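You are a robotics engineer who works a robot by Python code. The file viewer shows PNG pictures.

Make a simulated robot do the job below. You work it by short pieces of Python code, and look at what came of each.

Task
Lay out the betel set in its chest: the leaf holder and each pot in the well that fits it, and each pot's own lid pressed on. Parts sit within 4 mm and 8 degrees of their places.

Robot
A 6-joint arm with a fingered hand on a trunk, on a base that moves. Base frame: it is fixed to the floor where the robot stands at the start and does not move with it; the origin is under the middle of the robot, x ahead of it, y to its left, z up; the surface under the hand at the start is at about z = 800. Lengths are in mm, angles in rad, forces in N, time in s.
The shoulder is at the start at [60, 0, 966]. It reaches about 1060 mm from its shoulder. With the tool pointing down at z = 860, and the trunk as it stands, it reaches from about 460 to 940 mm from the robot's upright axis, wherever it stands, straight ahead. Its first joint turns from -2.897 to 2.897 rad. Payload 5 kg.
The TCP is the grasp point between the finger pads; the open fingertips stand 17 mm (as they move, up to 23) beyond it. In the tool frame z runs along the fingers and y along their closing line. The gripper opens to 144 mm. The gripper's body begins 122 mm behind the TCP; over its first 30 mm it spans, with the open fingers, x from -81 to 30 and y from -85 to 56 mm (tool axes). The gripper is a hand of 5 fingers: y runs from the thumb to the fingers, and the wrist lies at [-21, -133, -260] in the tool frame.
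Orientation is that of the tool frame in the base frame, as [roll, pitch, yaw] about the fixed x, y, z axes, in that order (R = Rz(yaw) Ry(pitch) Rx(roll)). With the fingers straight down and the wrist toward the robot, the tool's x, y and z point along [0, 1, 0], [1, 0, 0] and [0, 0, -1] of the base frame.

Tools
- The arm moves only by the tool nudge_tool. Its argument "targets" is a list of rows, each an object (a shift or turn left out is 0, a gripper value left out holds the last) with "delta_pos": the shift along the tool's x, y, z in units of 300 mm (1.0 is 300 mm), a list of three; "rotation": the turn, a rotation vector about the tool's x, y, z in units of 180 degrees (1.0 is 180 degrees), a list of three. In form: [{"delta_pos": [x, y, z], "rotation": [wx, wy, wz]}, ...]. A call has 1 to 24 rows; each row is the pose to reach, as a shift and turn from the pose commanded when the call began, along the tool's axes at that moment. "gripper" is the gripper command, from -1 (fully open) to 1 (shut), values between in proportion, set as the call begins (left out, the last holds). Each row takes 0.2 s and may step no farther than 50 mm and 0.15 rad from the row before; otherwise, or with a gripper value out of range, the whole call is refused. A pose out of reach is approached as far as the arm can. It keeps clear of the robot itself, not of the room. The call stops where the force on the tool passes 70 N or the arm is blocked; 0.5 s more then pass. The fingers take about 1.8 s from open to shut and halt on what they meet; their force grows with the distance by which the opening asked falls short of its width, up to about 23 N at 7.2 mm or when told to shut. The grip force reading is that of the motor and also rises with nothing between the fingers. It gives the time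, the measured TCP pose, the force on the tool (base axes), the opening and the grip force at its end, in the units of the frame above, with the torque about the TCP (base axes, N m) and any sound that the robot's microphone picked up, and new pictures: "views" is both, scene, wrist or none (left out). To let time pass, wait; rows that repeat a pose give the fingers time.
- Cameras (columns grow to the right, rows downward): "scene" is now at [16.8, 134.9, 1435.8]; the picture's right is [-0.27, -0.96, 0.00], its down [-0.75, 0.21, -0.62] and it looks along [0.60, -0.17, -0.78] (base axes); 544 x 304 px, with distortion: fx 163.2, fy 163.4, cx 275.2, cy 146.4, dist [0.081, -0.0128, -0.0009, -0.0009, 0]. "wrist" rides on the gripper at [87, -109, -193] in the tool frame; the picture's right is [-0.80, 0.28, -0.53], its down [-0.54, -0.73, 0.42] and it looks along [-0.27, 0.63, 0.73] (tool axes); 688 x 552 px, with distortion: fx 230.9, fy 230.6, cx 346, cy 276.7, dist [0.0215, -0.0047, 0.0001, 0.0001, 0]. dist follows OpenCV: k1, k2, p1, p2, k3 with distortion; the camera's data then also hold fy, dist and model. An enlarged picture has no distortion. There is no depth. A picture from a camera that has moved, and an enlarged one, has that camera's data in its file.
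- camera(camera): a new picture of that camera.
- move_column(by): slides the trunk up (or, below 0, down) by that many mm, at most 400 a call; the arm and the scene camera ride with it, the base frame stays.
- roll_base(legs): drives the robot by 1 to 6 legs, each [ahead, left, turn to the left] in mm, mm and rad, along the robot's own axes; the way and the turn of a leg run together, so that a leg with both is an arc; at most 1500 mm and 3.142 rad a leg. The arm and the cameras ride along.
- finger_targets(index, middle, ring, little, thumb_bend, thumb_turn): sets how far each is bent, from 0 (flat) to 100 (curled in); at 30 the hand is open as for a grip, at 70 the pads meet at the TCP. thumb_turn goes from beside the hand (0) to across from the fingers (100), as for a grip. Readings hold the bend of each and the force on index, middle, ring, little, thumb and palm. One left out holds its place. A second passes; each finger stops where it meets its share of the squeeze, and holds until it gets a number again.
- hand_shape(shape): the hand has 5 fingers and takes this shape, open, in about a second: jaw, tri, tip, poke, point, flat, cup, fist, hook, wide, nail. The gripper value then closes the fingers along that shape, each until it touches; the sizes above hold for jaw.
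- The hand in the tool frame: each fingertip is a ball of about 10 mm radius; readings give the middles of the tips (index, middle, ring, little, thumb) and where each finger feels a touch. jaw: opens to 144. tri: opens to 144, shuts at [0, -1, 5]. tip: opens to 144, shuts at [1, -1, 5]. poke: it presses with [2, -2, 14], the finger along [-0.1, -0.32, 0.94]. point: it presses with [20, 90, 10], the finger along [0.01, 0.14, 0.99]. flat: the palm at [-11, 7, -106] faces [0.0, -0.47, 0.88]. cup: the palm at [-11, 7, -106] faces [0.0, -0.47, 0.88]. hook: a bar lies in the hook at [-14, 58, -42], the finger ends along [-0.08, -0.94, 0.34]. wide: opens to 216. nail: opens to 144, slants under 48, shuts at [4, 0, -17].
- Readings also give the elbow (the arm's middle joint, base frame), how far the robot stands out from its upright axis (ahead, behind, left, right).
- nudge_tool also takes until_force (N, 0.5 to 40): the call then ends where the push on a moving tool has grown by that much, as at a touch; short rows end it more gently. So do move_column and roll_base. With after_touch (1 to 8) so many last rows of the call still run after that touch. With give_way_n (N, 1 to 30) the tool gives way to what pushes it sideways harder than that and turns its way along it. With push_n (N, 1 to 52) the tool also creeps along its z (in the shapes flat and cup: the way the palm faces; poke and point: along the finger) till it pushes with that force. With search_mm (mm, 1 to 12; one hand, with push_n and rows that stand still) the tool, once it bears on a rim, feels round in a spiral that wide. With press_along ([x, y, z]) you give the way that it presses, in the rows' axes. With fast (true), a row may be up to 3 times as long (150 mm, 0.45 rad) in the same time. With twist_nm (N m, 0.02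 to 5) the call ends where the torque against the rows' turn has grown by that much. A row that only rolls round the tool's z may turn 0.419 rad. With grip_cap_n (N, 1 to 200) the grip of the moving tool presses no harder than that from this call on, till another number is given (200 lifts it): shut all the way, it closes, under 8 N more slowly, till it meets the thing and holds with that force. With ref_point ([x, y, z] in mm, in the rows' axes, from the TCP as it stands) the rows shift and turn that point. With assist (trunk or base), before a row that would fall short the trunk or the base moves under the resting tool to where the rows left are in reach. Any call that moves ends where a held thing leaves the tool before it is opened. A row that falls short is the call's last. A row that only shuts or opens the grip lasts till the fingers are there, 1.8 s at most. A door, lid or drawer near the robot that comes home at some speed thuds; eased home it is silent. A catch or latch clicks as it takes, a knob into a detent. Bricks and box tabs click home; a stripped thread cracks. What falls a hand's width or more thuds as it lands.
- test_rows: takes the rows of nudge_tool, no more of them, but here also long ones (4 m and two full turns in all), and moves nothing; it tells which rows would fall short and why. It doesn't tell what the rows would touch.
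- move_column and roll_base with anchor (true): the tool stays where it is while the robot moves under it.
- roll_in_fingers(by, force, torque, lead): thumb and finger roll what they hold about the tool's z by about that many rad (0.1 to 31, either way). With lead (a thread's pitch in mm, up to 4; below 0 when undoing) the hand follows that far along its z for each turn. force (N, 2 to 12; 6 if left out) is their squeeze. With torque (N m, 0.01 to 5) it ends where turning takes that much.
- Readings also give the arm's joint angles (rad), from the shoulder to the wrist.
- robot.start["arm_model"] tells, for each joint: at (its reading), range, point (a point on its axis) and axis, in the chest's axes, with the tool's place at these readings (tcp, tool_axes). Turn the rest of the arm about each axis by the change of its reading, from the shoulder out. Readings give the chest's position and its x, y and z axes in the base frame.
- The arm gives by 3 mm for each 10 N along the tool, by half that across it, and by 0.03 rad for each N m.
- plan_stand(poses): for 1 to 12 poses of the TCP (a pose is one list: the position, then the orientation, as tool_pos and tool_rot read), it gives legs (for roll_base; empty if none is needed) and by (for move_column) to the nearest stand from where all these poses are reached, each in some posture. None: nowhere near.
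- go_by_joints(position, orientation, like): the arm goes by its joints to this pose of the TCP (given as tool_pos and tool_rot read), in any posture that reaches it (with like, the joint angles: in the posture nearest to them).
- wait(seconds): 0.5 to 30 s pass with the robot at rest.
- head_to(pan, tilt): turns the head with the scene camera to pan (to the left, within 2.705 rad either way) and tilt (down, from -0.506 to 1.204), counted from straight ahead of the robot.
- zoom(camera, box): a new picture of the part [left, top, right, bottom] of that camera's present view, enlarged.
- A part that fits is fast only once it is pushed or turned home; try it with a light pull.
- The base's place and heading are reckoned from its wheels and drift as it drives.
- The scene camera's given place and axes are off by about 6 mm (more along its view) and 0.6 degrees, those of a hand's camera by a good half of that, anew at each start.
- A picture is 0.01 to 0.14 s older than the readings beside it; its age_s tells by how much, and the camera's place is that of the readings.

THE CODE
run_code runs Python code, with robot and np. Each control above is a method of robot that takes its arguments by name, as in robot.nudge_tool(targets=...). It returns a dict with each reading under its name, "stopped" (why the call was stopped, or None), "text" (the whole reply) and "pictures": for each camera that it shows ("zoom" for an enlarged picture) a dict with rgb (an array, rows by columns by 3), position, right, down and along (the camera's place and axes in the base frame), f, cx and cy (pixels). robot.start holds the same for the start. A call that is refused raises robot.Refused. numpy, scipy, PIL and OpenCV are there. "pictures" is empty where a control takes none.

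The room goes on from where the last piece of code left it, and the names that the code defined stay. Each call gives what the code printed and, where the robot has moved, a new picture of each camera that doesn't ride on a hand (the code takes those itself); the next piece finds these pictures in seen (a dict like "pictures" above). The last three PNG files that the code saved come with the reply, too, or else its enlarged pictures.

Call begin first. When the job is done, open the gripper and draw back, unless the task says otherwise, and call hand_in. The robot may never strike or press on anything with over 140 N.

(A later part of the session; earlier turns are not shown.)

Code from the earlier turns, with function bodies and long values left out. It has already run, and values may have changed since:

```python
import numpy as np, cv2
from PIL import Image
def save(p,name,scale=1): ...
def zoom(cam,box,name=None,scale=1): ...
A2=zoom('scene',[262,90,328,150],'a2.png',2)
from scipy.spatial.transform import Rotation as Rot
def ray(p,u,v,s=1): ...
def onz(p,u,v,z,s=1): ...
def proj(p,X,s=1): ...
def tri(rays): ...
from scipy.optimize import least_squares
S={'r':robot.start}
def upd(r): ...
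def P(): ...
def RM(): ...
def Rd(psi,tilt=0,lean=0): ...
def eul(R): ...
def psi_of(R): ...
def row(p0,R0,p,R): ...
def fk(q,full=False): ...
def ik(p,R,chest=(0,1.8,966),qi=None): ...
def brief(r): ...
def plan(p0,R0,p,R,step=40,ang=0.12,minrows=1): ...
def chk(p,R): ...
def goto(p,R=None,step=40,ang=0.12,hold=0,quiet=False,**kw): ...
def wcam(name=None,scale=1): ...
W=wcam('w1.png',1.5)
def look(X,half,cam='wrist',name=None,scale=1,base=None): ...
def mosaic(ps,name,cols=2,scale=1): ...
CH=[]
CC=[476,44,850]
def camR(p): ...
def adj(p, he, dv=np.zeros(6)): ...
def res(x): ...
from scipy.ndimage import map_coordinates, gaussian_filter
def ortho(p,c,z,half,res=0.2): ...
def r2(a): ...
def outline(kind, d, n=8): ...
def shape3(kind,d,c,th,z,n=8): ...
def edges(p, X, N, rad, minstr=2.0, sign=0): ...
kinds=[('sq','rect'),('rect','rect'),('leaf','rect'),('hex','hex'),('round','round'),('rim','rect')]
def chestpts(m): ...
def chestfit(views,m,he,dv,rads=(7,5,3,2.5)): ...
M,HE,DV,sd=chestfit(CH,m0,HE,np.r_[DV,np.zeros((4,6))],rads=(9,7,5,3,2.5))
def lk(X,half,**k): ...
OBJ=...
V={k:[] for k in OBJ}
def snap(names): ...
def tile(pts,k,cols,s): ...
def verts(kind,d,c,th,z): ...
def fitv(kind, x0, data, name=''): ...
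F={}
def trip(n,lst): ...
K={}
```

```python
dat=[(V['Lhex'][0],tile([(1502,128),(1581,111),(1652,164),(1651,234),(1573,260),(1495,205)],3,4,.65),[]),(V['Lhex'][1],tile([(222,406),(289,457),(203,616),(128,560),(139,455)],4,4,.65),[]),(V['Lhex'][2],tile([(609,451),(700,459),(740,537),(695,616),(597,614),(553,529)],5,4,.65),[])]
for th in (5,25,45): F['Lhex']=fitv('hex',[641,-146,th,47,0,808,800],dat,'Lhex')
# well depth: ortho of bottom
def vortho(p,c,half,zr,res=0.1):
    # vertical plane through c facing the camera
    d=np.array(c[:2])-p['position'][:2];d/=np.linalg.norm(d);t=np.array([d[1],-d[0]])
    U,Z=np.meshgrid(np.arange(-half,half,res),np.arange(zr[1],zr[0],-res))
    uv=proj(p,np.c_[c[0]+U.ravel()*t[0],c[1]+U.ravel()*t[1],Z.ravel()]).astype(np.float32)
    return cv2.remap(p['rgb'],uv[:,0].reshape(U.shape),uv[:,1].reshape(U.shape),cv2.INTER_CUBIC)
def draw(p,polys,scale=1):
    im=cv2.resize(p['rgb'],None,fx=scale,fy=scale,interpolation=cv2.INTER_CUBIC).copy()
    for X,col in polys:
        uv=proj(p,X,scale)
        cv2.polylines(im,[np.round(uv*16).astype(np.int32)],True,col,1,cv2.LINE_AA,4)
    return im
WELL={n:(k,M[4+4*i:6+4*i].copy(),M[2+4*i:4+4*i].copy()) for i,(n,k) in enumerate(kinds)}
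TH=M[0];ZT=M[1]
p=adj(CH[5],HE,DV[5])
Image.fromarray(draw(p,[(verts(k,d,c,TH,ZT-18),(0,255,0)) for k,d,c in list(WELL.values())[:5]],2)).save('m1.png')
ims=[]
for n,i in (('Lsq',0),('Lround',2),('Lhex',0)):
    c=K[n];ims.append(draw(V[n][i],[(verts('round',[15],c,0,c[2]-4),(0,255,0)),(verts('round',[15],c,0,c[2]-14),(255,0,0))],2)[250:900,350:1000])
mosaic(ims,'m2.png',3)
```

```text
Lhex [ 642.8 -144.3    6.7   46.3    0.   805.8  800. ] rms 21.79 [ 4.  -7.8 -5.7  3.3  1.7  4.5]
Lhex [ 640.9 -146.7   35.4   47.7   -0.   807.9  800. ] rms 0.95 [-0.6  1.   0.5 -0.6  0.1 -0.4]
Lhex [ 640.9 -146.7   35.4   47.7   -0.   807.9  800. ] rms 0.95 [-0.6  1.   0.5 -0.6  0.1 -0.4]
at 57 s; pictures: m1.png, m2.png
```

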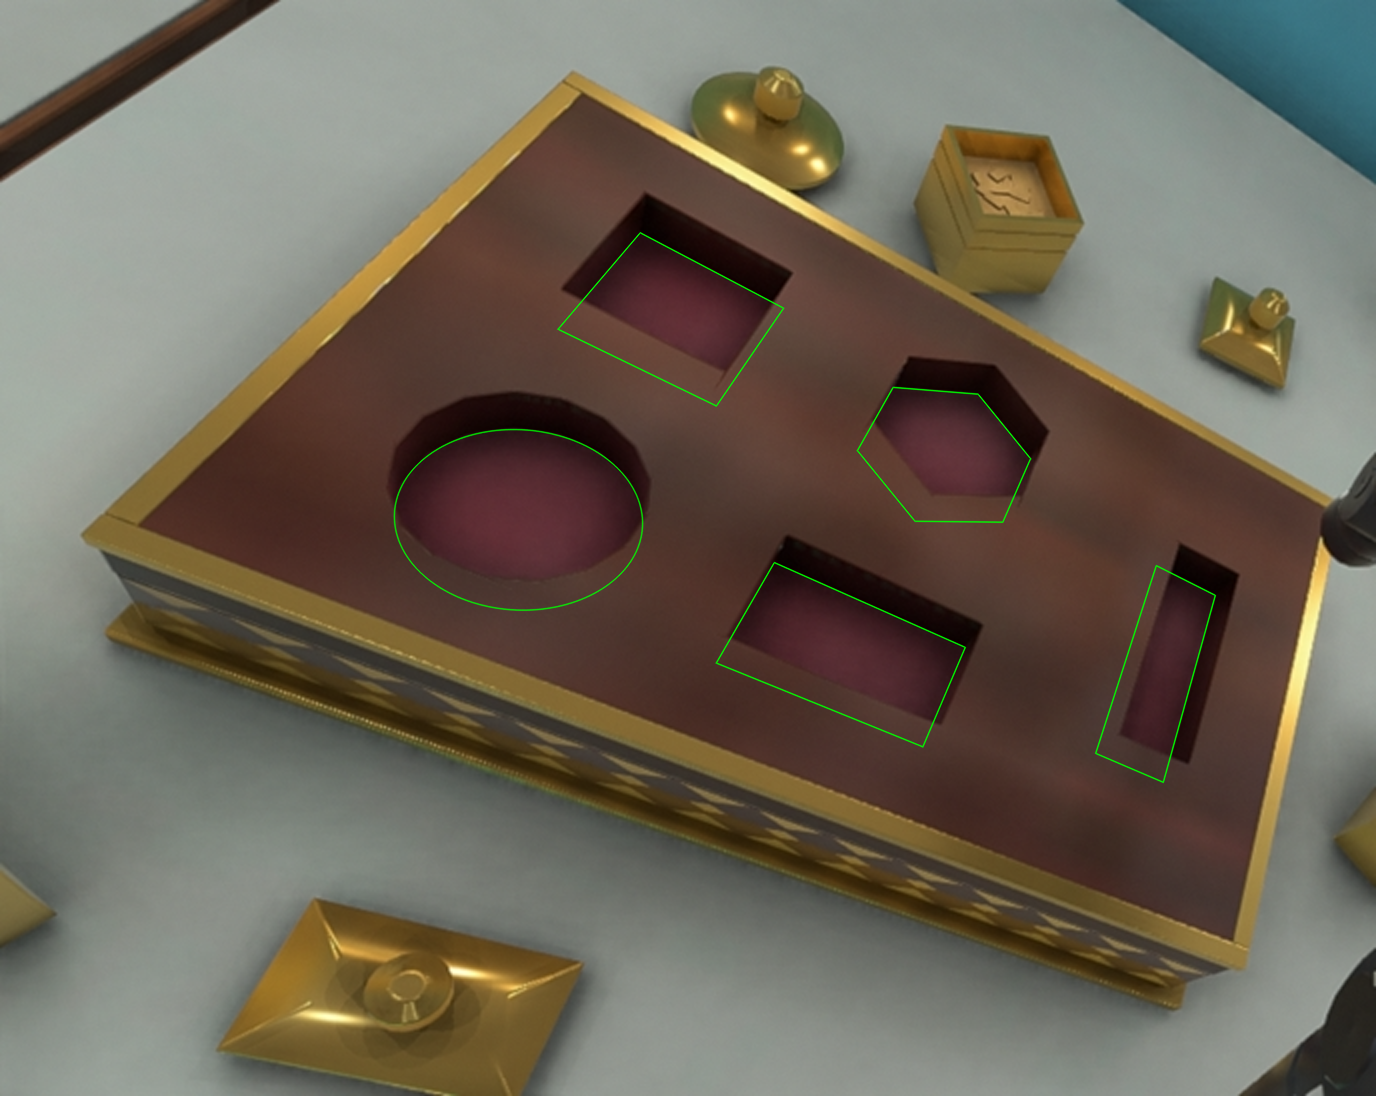

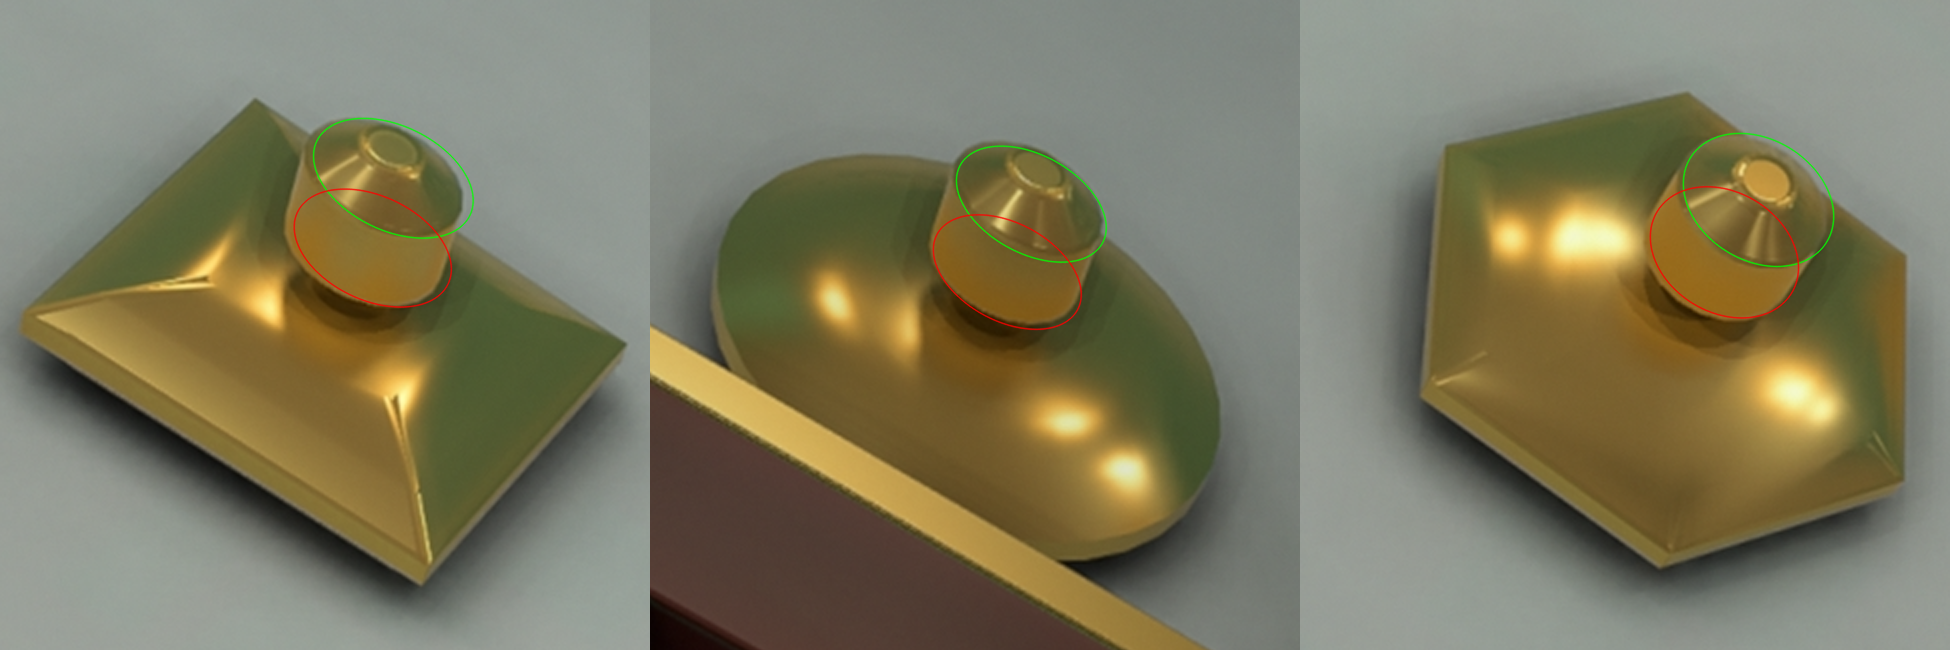

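```python
goto([420,-60,1000],Rd(0),hold=1)
def grip(g,n=3,quiet=False,**kw):
    r=upd(robot.nudge_tool(targets=[{'delta_pos':[0,0,0]}]*n,gripper=float(g),**kw))
    if not quiet: print('g',g,'open',r['opening'],'gf',r['grip_force'],'ff',r['finger forces'],'tips',r['fingertips'],'F',r['contact_force'],r['stopped'])
    return r
ims=[]
for sh in ('tri','tip'):
    upd(robot.hand_shape(shape=sh));print(sh)
    for g in (-1,0,0.2,0.4,0.6,0.8):
        grip(g,8)
        if g in (0.4,0.8): ims.append(lk(P()+[0,-10,20],55))
mosaic(ims,'m1.png',2)
save(zoom('scene',[250,90,350,160]),'m2.png',2)
```

```text
t 59.7 pos [419.2, -59.3, 999.6] psi 0.2 z [0.002, 0.003, -1.0] F [0.2, 0.4, 0.4] T [0.03, 0.01, 0.01] open 144.0 gf 0.0 ff [0.1, 0.0, 0.0, 0.0, 0.1, 0.1] stop None {}
tri
g -1 open 142.3 gf 0.1 ff [0.0, 0.0, 0.1, 0.0, 0.0, 0.1] tips [[13.6, 80.6, 5.4], [-12.3, 81.6, 5.9], [-36.9, -10.3, -78.1], [-51.3, -12.0, -86.5], [0.5, -82.5, 2.7]] F [0.0, 0.7, 0.8] None
g 0 open 71.9 gf 0.0 ff [0.1, 0.1, 0.1, 0.0, 0.0, 0.0] tips [[11.6, 45.5, 5.9], [-12.6, 46.1, 6.1], [-35.1, -10.1, -79.4], [-51.3, -12.0, -86.5], [-0.1, -46.8, 4.0]] F [0.0, 0.1, -1.0] None
g 0.2 open 58.1 gf 0.1 ff [0.0, 0.0, 0.0, 0.0, 0.0, 0.0] tips [[12.5, 39.6, 6.4], [-11.9, 39.3, 5.1], [-35.1, -10.1, -79.4], [-52.3, -11.5, -88.4], [-0.3, -40.5, 4.1]] F [-0.5, -0.1, 0.6] None
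g 0.4 open 42.6 gf 0.0 ff [0.1, 0.1, 0.0, 0.0, 0.0, 0.0] tips [[11.8, 32.0, 6.1], [-12.3, 32.1, 5.8], [-36.1, -10.1, -78.4], [-50.6, -9.9, -86.7], [-0.2, -32.8, 3.7]] F [-0.7, -0.5, -0.2] None
g 0.6 open 27.9 gf 0.1 ff [0.0, 0.0, 0.0, 0.0, 0.0, 0.1] tips [[12.2, 24.5, 5.5], [-11.5, 23.3, 4.5], [-34.9, -10.6, -78.8], [-52.3, -11.2, -88.0], [1.1, -25.0, 4.4]] F [0.3, -0.1, 0.4] None
g 0.8 open 14.4 gf 0.1 ff [0.0, 0.0, 0.0, 0.0, 0.0, 0.1] tips [[12.3, 16.6, 4.9], [-11.9, 17.3, 6.0], [-34.5, -10.3, -78.3], [-52.3, -11.2, -88.0], [0.1, -18.2, 5.1]] F [0.2, -0.4, 0.0] None
tip
g -1 open 137.9 gf 0.2 ff [0.0, 0.0, 0.1, 0.0, 0.0, 0.0] tips [[0.3, 80.9, 4.0], [-13.6, -4.8, -67.0], [-34.5, -10.3, -78.3], [-52.3, -11.2, -88.0], [-0.3, -82.4, 3.0]] F [-0.4, -0.2, -0.6] None
g 0 open 70.9 gf 0.1 ff [0.0, 0.0, 0.0, 0.0, 0.0, 0.0] tips [[0.0, 46.3, 6.5], [-13.6, -4.8, -67.0], [-34.5, -10.3, -78.3], [-52.3, -11.2, -88.0], [0.7, -47.2, 3.6]] F [0.9, 0.2, 0.2] None
g 0.2 open 58.5 gf 0.0 ff [0.1, 0.0, 0.0, 0.0, 0.0, 0.0] tips [[0.4, 37.3, 5.7], [-13.6, -4.8, -67.0], [-34.5, -10.3, -78.3], [-51.0, -11.0, -88.2], [-0.1, -40.2, 3.2]] F [-0.3, -0.1, 0.5] None
g 0.4 open 43.5 gf 0.0 ff [0.0, 0.1, 0.0, 0.0, 0.0, 0.0] tips [[-0.3, 31.6, 5.7], [-12.3, -5.7, -66.8], [-34.5, -10.3, -78.3], [-51.8, -12.4, -88.1], [0.0, -33.5, 4.0]] F [-0.4, 0.9, -0.2] None
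g 0.6 open 27.7 gf 0.1 ff [0.1, 0.1, 0.1, 0.1, 0.1, 0.0] tips [[0.5, 23.4, 6.1], [-13.0, -5.3, -67.7], [-35.5, -10.3, -79.3], [-51.8, -10.5, -87.5], [-0.3, -25.5, 3.8]] F [0.3, 0.4, 0.2] None
g 0.8 open 13.3 gf 0.1 ff [0.1, 0.1, 0.1, 0.0, 0.1, 0.0] tips [[1.1, 15.9, 5.9], [-13.0, -5.3, -67.7], [-35.5, -10.3, -79.3], [-51.8, -10.5, -87.5], [0.4, -18.4, 3.7]] F [-0.3, 0.2, -0.7] None
at 90 s; pictures: scene, m1.png, m2.png
```

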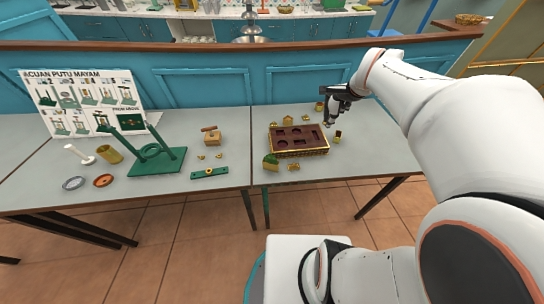

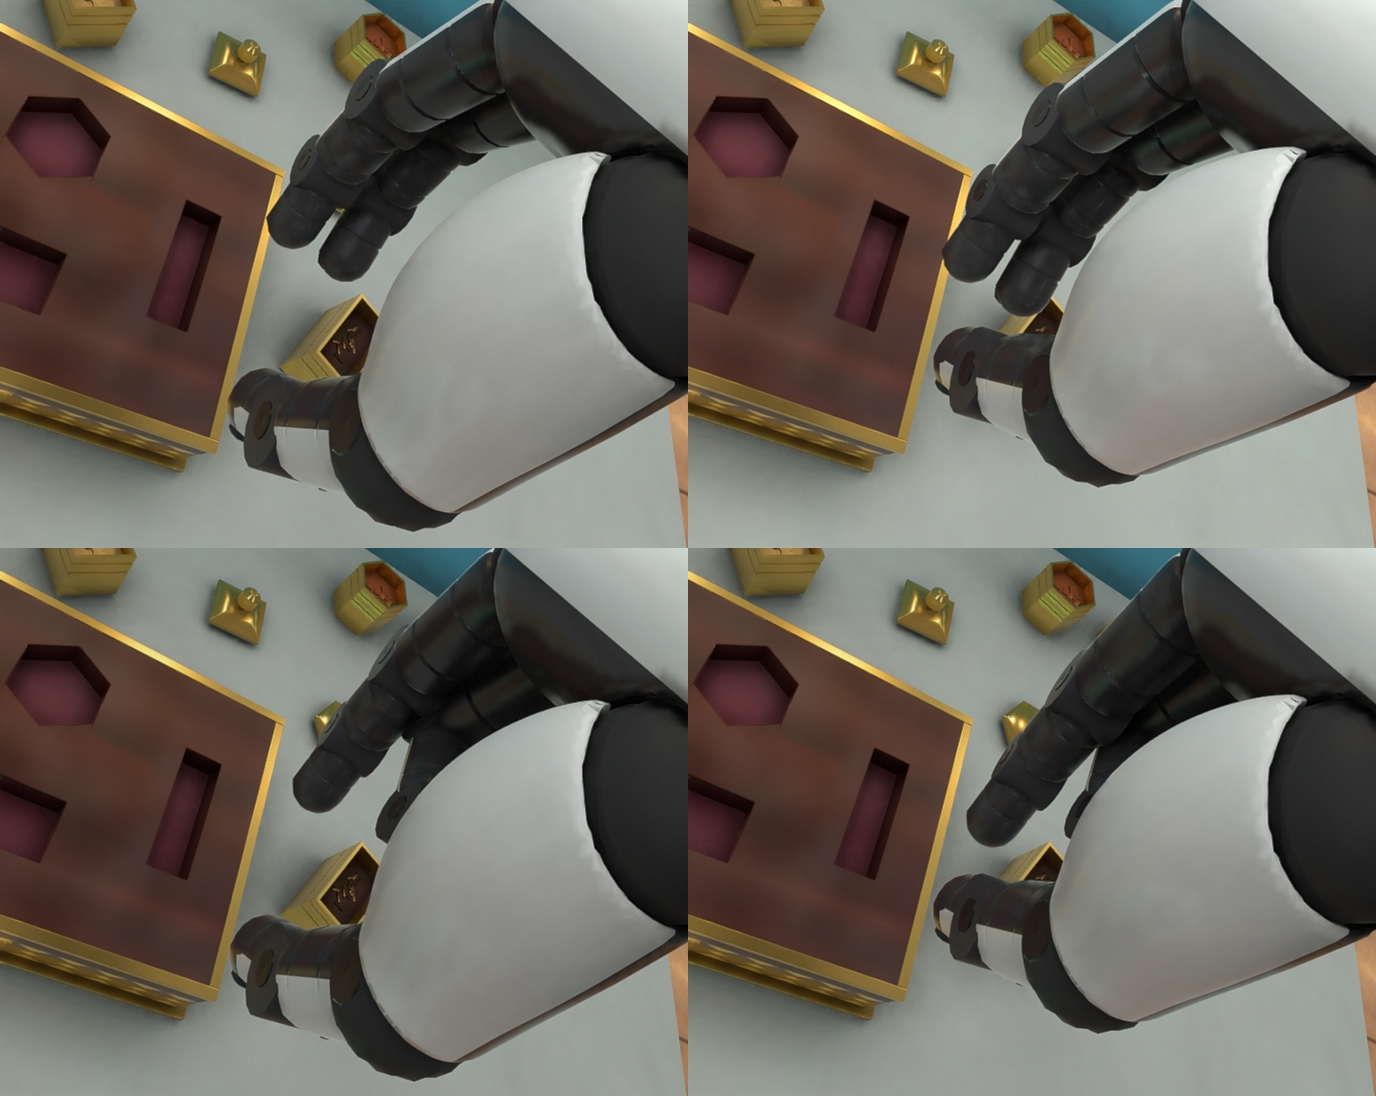

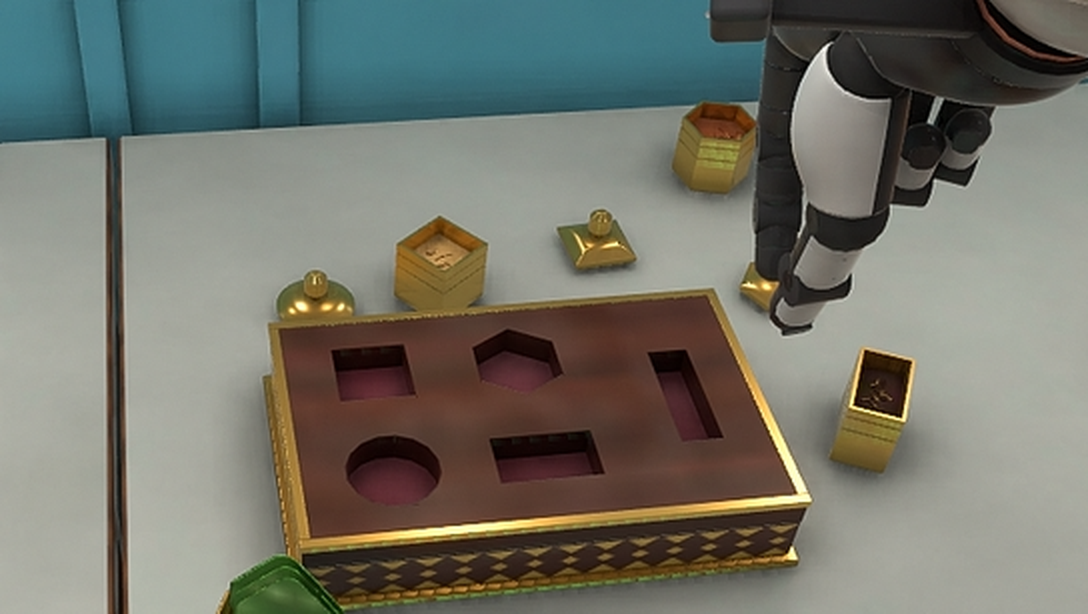

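```python
print('table far edge',onz(A2,40,186,800,2),onz(A2,670,38,800,2))
# panel corner on the counter seen in two wrist views
sc=robot.camera(camera='scene')['pictures']['scene']
w0=robot.camera(camera='wrist')['pictures']['wrist']; save(w0,'w2.png',1.5)
def settle(p,R,tol=0.5,atol=0.004,n=4,quiet=False,**kw):
    p=np.array(p,float)
    for i in range(n):
        e=np.linalg.norm(P()-p);a=Rot.from_matrix(RM().T@R).magnitude()
        if e<tol and a<atol: break
        r=goto(p,R,hold=1,quiet=True,**kw)
        if r['stopped']: break
    if not quiet: print('settle',i,'err',P()-p,'rot',Rot.from_matrix(RM()@R.T).as_rotvec()*1e3,'F',S['r']['contact_force'])
upd(robot.hand_shape(shape='tri'));grip(0.4,4)
for p,a in (([316,175,853],-17),([316,175,960],-17),([490,-50,960],-82.6),([490,-50,880],-82.6),([792,-206,842],-15),([792,-206,920],-15),([774,-122,842],-10),([774,-122,920],-10),([326,70,830],10),([326,70,830],-30),([326,70,830],45)):
    q,e=ik(np.array(p),Rd(a),np.array([-130,0.3,966]));print(p,a,np.round(q,2).tolist(),round(e,1))
c=F['leaf'];print(chk([c[0],c[1],960],Rd(c[2]-90)))
```

```text
table far edge [837.8  85.6 800. ] [ 875.5 -331.1  800. ]
g 0.4 open 40.8 gf 0.0 ff [0.0, 0.0, 0.1, 0.0, 0.0, 0.0] tips [[11.7, 31.7, 5.9], [-13.4, 31.6, 5.7], [-34.4, -10.5, -77.4], [-51.8, -10.5, -87.5], [0.4, -32.1, 3.5]] F [0.4, -1.0, 0.0] None
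[316, 175, 853] -17 [-0.65, -0.22, 0.0, 2.41, -1.05, 0.84, 1.31] 0.0
[316, 175, 960] -17 [-0.65, -0.35, 0.0, 2.24, -0.95, 1.11, 0.96] 0.0
[490, -50, 960] -82.6 [-0.15, 0.25, 0.0, 1.62, -1.15, 1.62, 1.28] 0.0
[490, -50, 880] -82.6 [-0.15, 0.31, 0.0, 1.73, -1.11, 1.44, 1.47] 0.0
[792, -206, 842] -15 [0.26, 1.19, 0.0, 0.38, -0.3, 1.09, -0.29] 0.0
[792, -206, 920] -15 [0.26, 1.19, 0.0, 0.21, -0.36, 1.27, -0.35] 10.6
[774, -122, 842] -10 [0.17, 0.94, 0.0, 0.82, -0.23, 0.85, -0.21] 0.0
[774, -122, 920] -10 [0.17, 0.94, 0.0, 0.63, -0.3, 1.08, -0.28] 0.0
[326, 70, 830] 10 [-0.1, -0.33, 0.0, 2.57, 0.1, 0.3, -0.31] 0.0
[326, 70, 830] -30 [-0.41, -0.24, 0.0, 2.5, -1.09, 0.79, 1.39] 0.0
[326, 70, 830] 45 [0.12, -0.17, 0.0, 2.43, 0.7, 0.76, -1.77] 0.0
every row is in reach
fingertips at the last pose, as now bent (base frame): [[351.0, 177.0, 955.0], [343.0, 153.0, 955.0], [297.0, 144.0, 1039.0], [291.0, 128.0, 1049.0], [286.0, 184.0, 957.0]]
at 93 s; pictures: scene, w2.png
```

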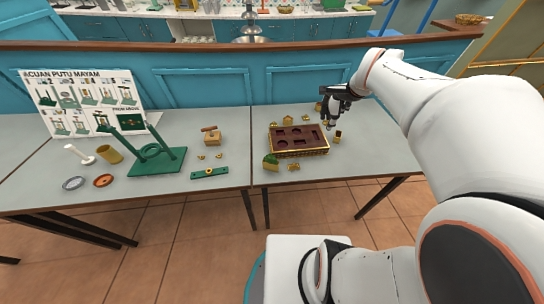

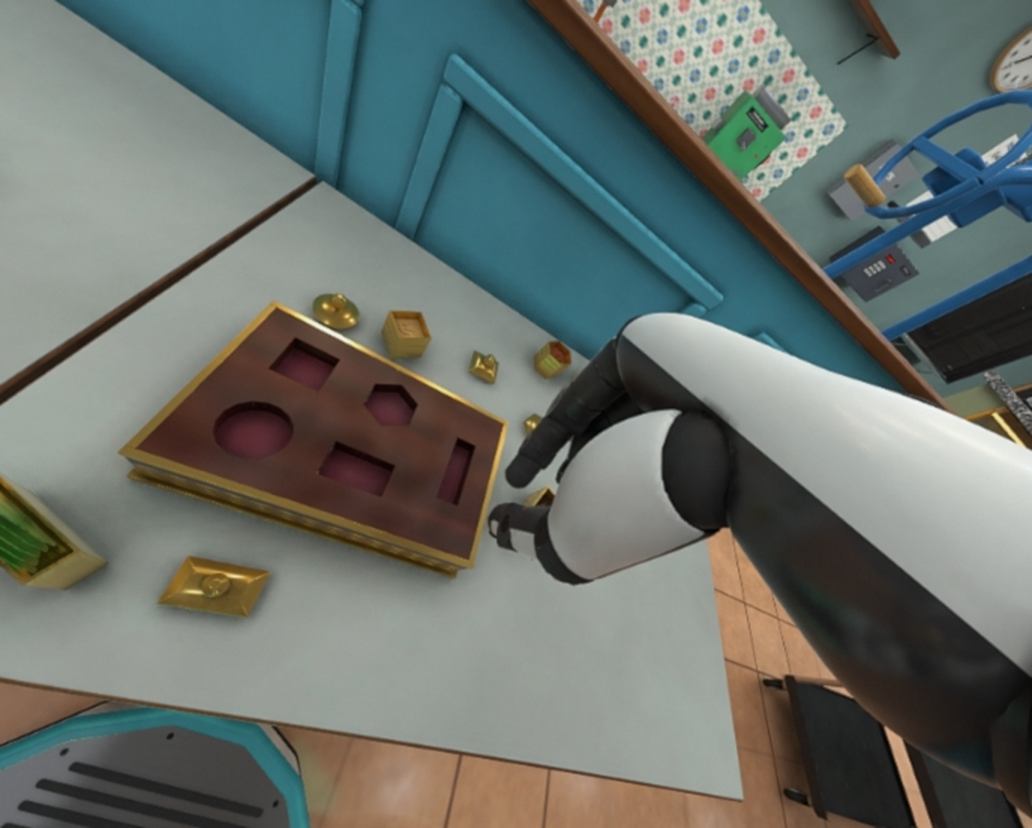

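```python
print('counter panel',tri([ray(w0,456,55,1.5),ray(W,369,6,1.5)]),tri([ray(w0,723,297,1.5),ray(W,701,298,1.5)]))
def regcam(p,sp=0.6,sr=0.002,rads=(6,4,2.5),mask=None,quiet=False,dv0=None):
    X,N=chestpts(M)
    if mask is not None: k=mask(X);X=X[k];N=N[k]
    dv=np.zeros(6) if dv0 is None else dv0.copy()
    if 'sm' not in p: p['sm']=gaussian_filter(p['rgb'].astype(np.float32),(0.8,0.8,0))
    for rad in rads:
        E=edges(adj(p,np.zeros(6),dv),X,N,rad)
        def res(x):
            r=((proj(adj(p,np.zeros(6),x),X)-E[0])*E[1]).sum(1)[E[2]]/0.7
            return np.r_[np.sign(r)*np.sqrt(np.log1p(r**2)),x[:3]/sp,x[3:]/sr]
        s=least_squares(res,dv,x_scale=[1,1,1,.002,.002,.002]);dv=s.x
    if not quiet: print('reg n',E[2].sum(),'rms %.2f'%np.sqrt(np.mean(s.fun**2)),dv[:3],dv[3:]*1e3)
    return adj(p,np.zeros(6),dv),dv
sp=look(CC,[100,150,1],cam='scene')
sp2,SDV=regcam(sp,8,0.012,rads=(14,10,7,4,2.5,2))
Image.fromarray(draw(sp2,[(verts(k,d,c,TH,ZT),(0,255,0)) for k,d,c in list(WELL.values())],2)).save('m2.png')
c=F['leaf']
goto([c[0],c[1],1000],Rd(c[2]-90),quiet=True)
goto([c[0],c[1],935],Rd(c[2]-90),quiet=True);settle([c[0],c[1],935],Rd(c[2]-90))
p=lk([c[0],c[1],840],50)
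Image.fromarray(draw(p,[(verts('rect',[72,22],c,c[2],857),(0,255,0)),(verts('rect',[72,22],c,c[2],801),(255,0,0))],2)).save('m1.png');V['leaf'].append(p)
```

```text
counter panel (array([ 838.7,  200.2, 1035.2]), [0.03190405443829646, 0.03190405443789614]) (array([ 909.2, -286.6, 1033.1]), [1.442579401530304, 1.4425794015304263])
reg n 218 rms 0.41 [-3.4  2.2 -0.8] [-6.7 -5.   9.1]
settle 3 err [-1.3 -0.5  1.3] rot [ 1.7 -1.2 -4.6] F [0.3, 0.6, -1.0]
at 99 s; pictures: scene, m2.png, m1.png
```

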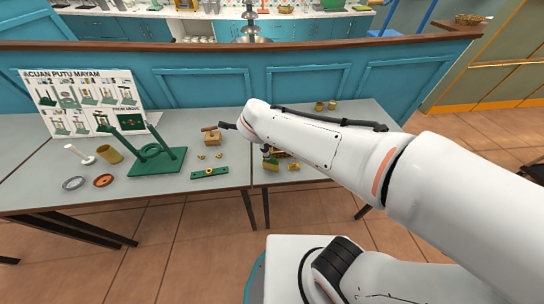

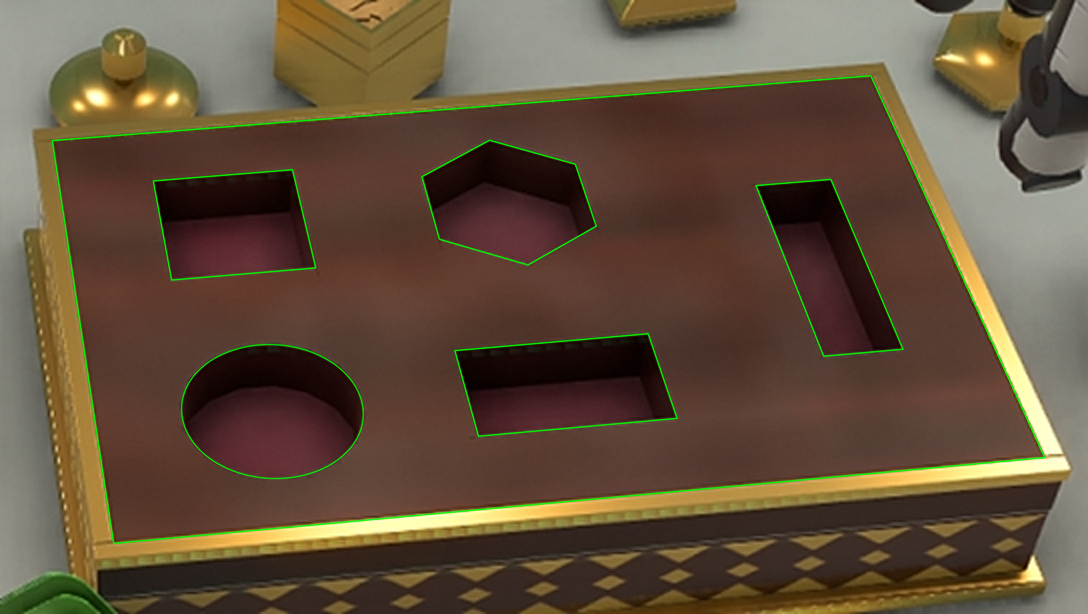

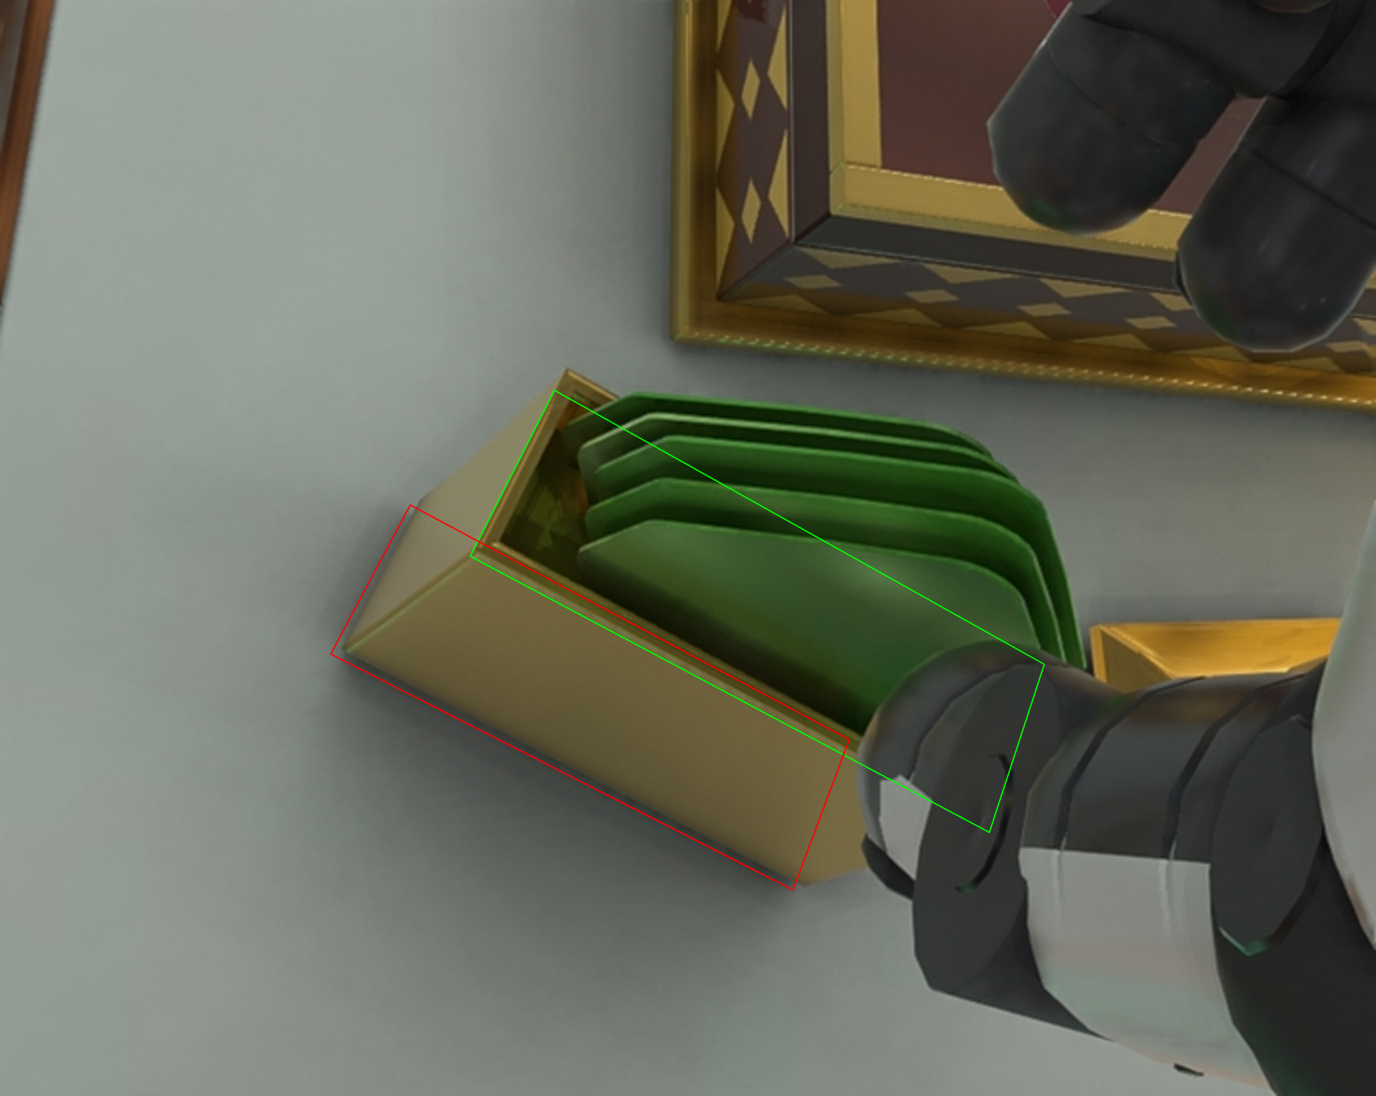

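```python
goto([c[0],c[1],1000],Rd(c[2]-90),quiet=True)
goto([430,-40,960],Rd(0),quiet=True)
def rel(d,n=2,rot=(0,0,0),**kw):
    R0=RM()
    rw={'delta_pos':[float(a) for a in R0.T@np.array(d,float)/300],'rotation':[float(a) for a in R0.T@np.radians(np.array(rot,float))/np.pi]}
    return upd(robot.nudge_tool(targets=[rw]*n,**kw))
def truepose(p,q):
    # tool pose implied by the registered camera q, given the unregistered p
    dR=camR(q)@np.linalg.inv(camR(p))
    return q['position']+dR@(p['tp']-p['position']), dR@p['tR']
for d in [(0,0,0)]*3+[(1,0,0)]*3+[(-1,0,0)]*3+[(0,1,0)]*2+[(0,-1,0)]*2:
    r=rel(d,2); p=lk(CC,[100,150,1]); q,dv=regcam(p,1,0.004,quiet=True); tp,tR=truepose(p,q)
    print(d,'read',P(),Rot.from_matrix(RM()@Rd(0).T).as_rotvec()*1e3,'vis',tp,Rot.from_matrix(tR@Rd(0).T).as_rotvec()*1e3,'cam in tool',RM().T@(p['raw']['position']-P()))
```

```text
(0, 0, 0) read [431.3 -39.7 960.5] [-3.   1.6 10.2] vis [431.1 -39.4 960.5] [-3.6  2.4  9.6] cam in tool [  87.  -109.  -193.2]
(0, 0, 0) read [429.9 -39.  960.3] [-3.   1.6 10.2] vis [429.5 -39.6 961.4] [-3.8  1.4  7.4] cam in tool [  87.3 -108.1 -191.5]
(0, 0, 0) read [429.9 -39.  960.4] [-3.   1.6 10.2] vis [429.5 -39.5 961.6] [-3.9  1.3  7.5] cam in tool [  87.3 -108.1 -191.5]
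(1, 0, 0) read [431.8 -39.9 960.5] [-3.   3.6 10.2] vis [431.3 -40.3 961.4] [-3.9  2.7  8.1] cam in tool [  88.2 -108.3 -192.3]
(1, 0, 0) read [433.7 -39.1 960.7] [-3.   1.6 10.2] vis [434.7 -39.4 960.4] [-3.9  0.2  9.7] cam in tool [  87.4 -110.5 -193.6]
(1, 0, 0) read [436.3 -39.2 959.8] [-3.   1.6 10.2] vis [435.6 -38.3 960.4] [-2.9  3.1  9. ] cam in tool [  86.3 -110.  -192.6]
(-1, 0, 0) read [433.7 -39.  961.1] [-3.   1.6 10.2] vis [433.3 -38.8 960.5] [-3.8  2.1 10. ] cam in tool [  87.3 -108.9 -193.2]
(-1, 0, 0) read [433.8 -39.1 961.2] [-3.   1.6 10.2] vis [433.4 -39.  960.6] [-3.7  2.1 10. ] cam in tool [  87.3 -108.8 -193.2]
(-1, 0, 0) read [432.4 -39.6 961.7] [-3.   1.6 10.2] vis [432.9 -39.4 962.6] [-3.5  1.5  8. ] cam in tool [  86.8 -110.5 -191.2]
(0, 1, 0) read [430.7 -37.8 961. ] [-3.   1.6 10.2] vis [430.  -37.3 961.1] [-3.6  2.1  8.3] cam in tool [  86.  -107.7 -192.3]
(0, 1, 0) read [431.4 -38.3 961.2] [-3.   1.6 10.2] vis [430.6 -37.8 961.3] [-3.3  2.2  8.4] cam in tool [  87.  -108.3 -192.1]
(0, -1, 0) read [433.5 -38.3 962. ] [-3.   1.6 10.2] vis [433.4 -37.8 962.8] [-2.4  0.7 10.4] cam in tool [  87.2 -110.4 -191.2]
(0, -1, 0) read [433.6 -39.7 960.6] [-3.   1.6 10.2] vis [433.8 -40.1 960.8] [-4.3  1.2  7.3] cam in tool [  87.4 -110.9 -192.4]
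at 109 s; pictures: scene, 192_zoom.png, 195_zoom.png, 198_zoom.png
```

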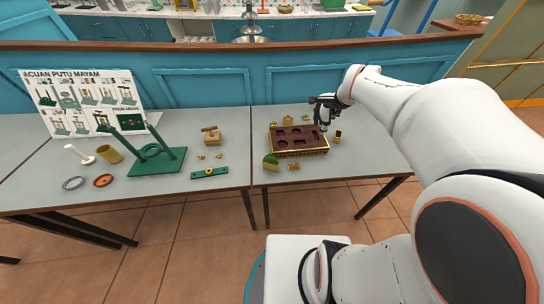

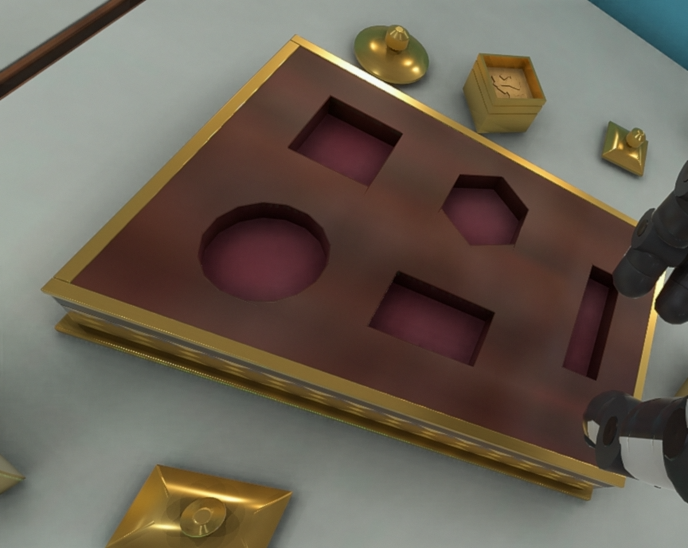

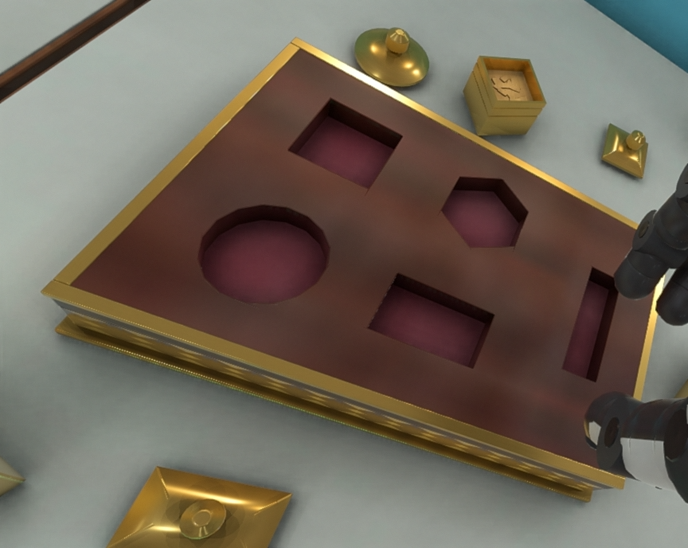

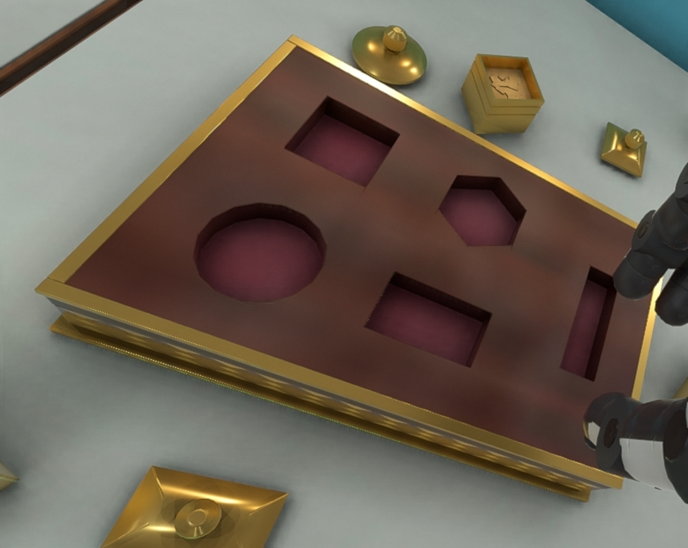

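```python
c=F['leaf'];Rl=Rd(c[2]-90)
goto([400,60,1000],Rl,quiet=True)
goto([c[0]+.5,c[1],990],Rl,quiet=True)
goto([c[0]+.5,c[1],915],Rl,hold=1)
p=lk([c[0],c[1],850],50)
goto([c[0]+.5,c[1],854],Rl,step=10,until_force=4)
p2=lk([c[0],c[1],840],50)
mosaic([draw(q,[(verts('rect',[72,22],c,c[2],860),(0,255,0))]) for q in (p,p2)],'m1.png')
```

```text
t 112.1 pos [314.8, 174.5, 915.7] psi -16.8 z [-0.009, 0.007, -1.0] F [0.4, 0.2, 0.5] T [0.01, 0.01, 0.03] open 40.9 gf 0.1 ff [0.1, 0.0, 0.0, 0.1, 0.1, 0.0] stop None {}
t 115.0 pos [317.0, 174.3, 854.0] psi -16.8 z [-0.002, 0.006, -1.0] F [0.2, -0.4, -0.1] T [0.01, -0.06, -0.01] open 40.9 gf 0.0 ff [0.0, 0.0, 0.0, 0.0, 0.1, 0.1] stop None {}
at 115 s; pictures: scene, m1.png
```

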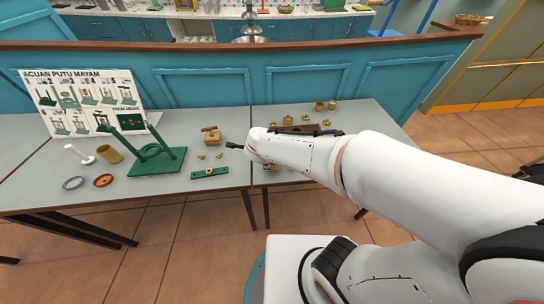

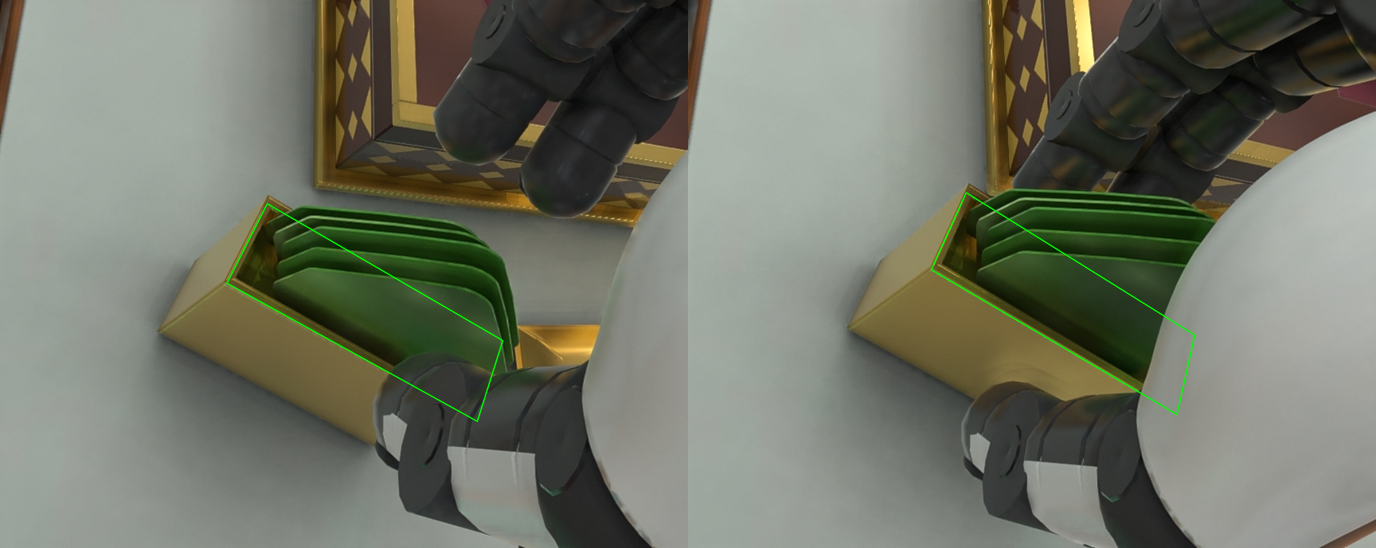

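```python
r=grip(1,6,grip_cap_n=15);print(r['text'])
p=lk([c[0],c[1],840],50)
r=rel([0,0,15],2);brief(r)
p2=lk([c[0],c[1],855],50)
mosaic([draw(p,[(verts('rect',[72,22],c,c[2],860),(0,255,0))]),draw(p2,[(verts('rect',[72,22],c,c[2],875),(0,255,0))])],'m1.png')
```

```text
g 1 open 17.4 gf 15.6 ff [8.1, 5.9, 0.0, 0.2, 14.0, 0.0] tips [[11.7, 16.8, 5.9], [-11.6, 18.1, 4.4], [-35.4, -7.5, -91.4], [-52.1, -8.0, -99.9], [0.1, -21.7, 3.6]] F [0.8, 0.2, 0.8] None
clock: 117.3
tool_pos: [317.2, 174.1, 853.9]
tool_rot: [-3.138, -0.007, 1.278]
contact_force: [0.8, 0.2, 0.8]
mean force: [0.12, 0.29, 0.22]
ft_torque: [0.07, 0.02, 0.01]
opening: 17.4
grip_force: 15.6
shape: tri
bend: [66.0, 66.0, 100.0, 100.0, 64.0, 100.0]
finger forces: [8.1, 5.9, 0.0, 0.2, 14.0, 0.0]
fingertips: [[11.7, 16.8, 5.9], [-11.6, 18.1, 4.4], [-35.4, -7.5, -91.4], [-52.1, -8.0, -99.9], [0.1, -21.7, 3.6]]
touch: [[12.0, 10.4, 6.2], [-11.7, 10.4, 4.7], -, -, [0.4, -14.7, 4.0]]
joint angles: [-0.648, -0.222, 0.0, 2.41, -1.04, 0.831, 1.299]
elbow: [-101.0, -26.1, 1321.3]
joints allow a turn about the tool's z of: [3.142, -0.349]
trunk travel left (down, up): [-375.0, 215.0]
robot x, y, heading: [-131.7, 2.2, -0.009]
stands out: [518.0, 319.0, 319.0, 319.0]
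chest position: [-130.2, 0.6, 966.7]
chest axes: [[1.0, -0.003, -0.0002], [0.003, 1.0, -0.0008], [0.0002, 0.0008, 1.0]]
head pan, tilt: [-0.002, 0.85]
t 118.2 pos [318.1, 174.9, 868.9] psi -16.8 z [-0.001, 0.008, -1.0] F [0.8, 0.3, -0.8] T [0.01, -0.03, -0.02] open 16.9 gf 15.2 ff [7.7, 6.3, 0.0, 0.1, 13.8, 0.1] stop None {}
at 118 s; pictures: scene, m1.png
```

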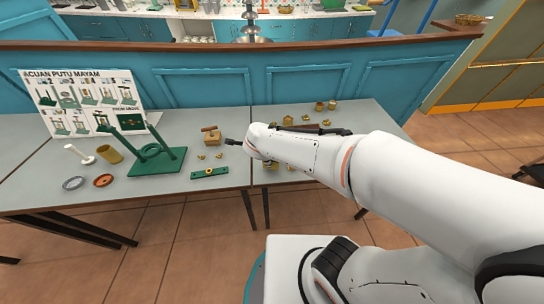

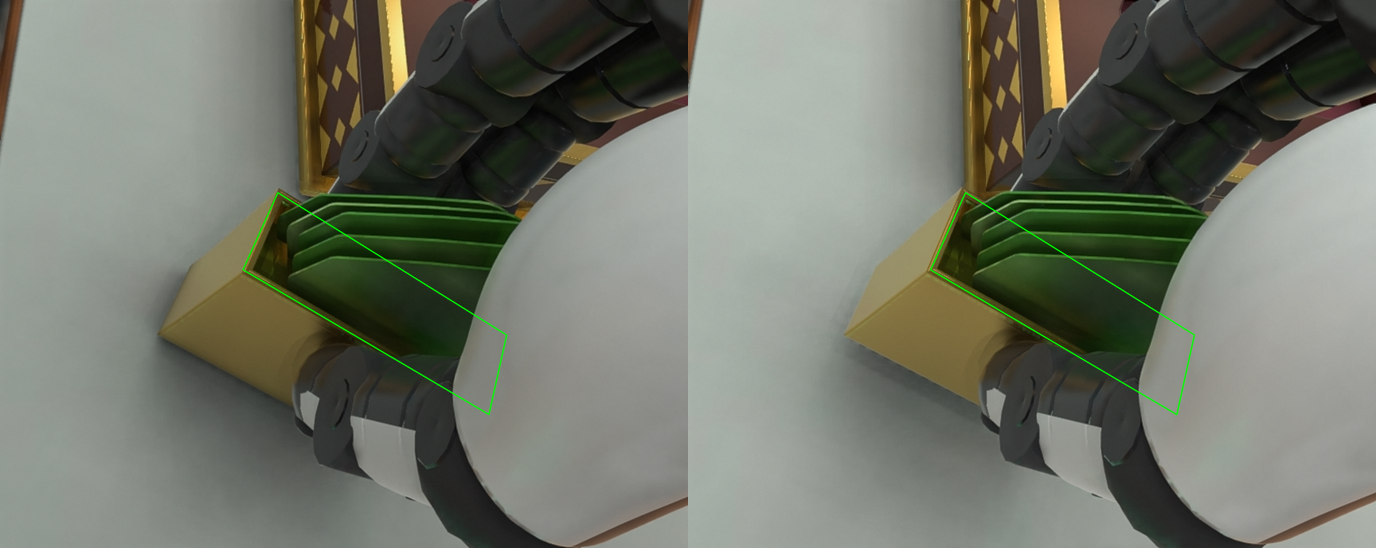

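```python
goto([317,175,950],Rl,step=25,quiet=True)
wl=WELL['leaf'][2]
Rp=Rd(TH-90)
goto([wl[0],wl[1],950],Rp,step=25,ang=0.09,quiet=True)
goto([wl[0],wl[1]-2,920],Rp,step=15,hold=1)
def sk(X,half):
    p=look(X,half,cam='scene');q=adj(p,np.zeros(6),SDV);q['raw']=p;return q
pw=lk([wl[0],wl[1],885],55); pc=lk(CC,[100,150,1]); ps=sk([wl[0],wl[1],885],55)
save(pw,'m1.png',2);save(ps,'m2.png',2);save(pc,'m3.png',1)
print(S['r']['touch'],S['r']['fingertips'])
```

```text
t 124.6 pos [490.4, -53.3, 919.6] psi -82.6 z [-0.001, -0.001, -1.0] F [-0.8, -0.3, -0.8] T [-0.01, 0.01, 0.01] open 16.2 gf 15.2 ff [9.1, 4.5, 0.0, 0.0, 13.6, 0.1] stop None {}
[[12.0, 9.9, 6.5], [-13.3, 10.4, 5.7], None, None, [0.2, -14.2, 4.2]] [[11.8, 17.7, 5.6], [-13.4, 18.0, 6.1], [-36.0, -6.2, -92.5], [-52.1, -8.0, -99.9], [-0.4, -21.9, 4.3]]
at 125 s; pictures: scene, m1.png, m2.png, m3.png
```

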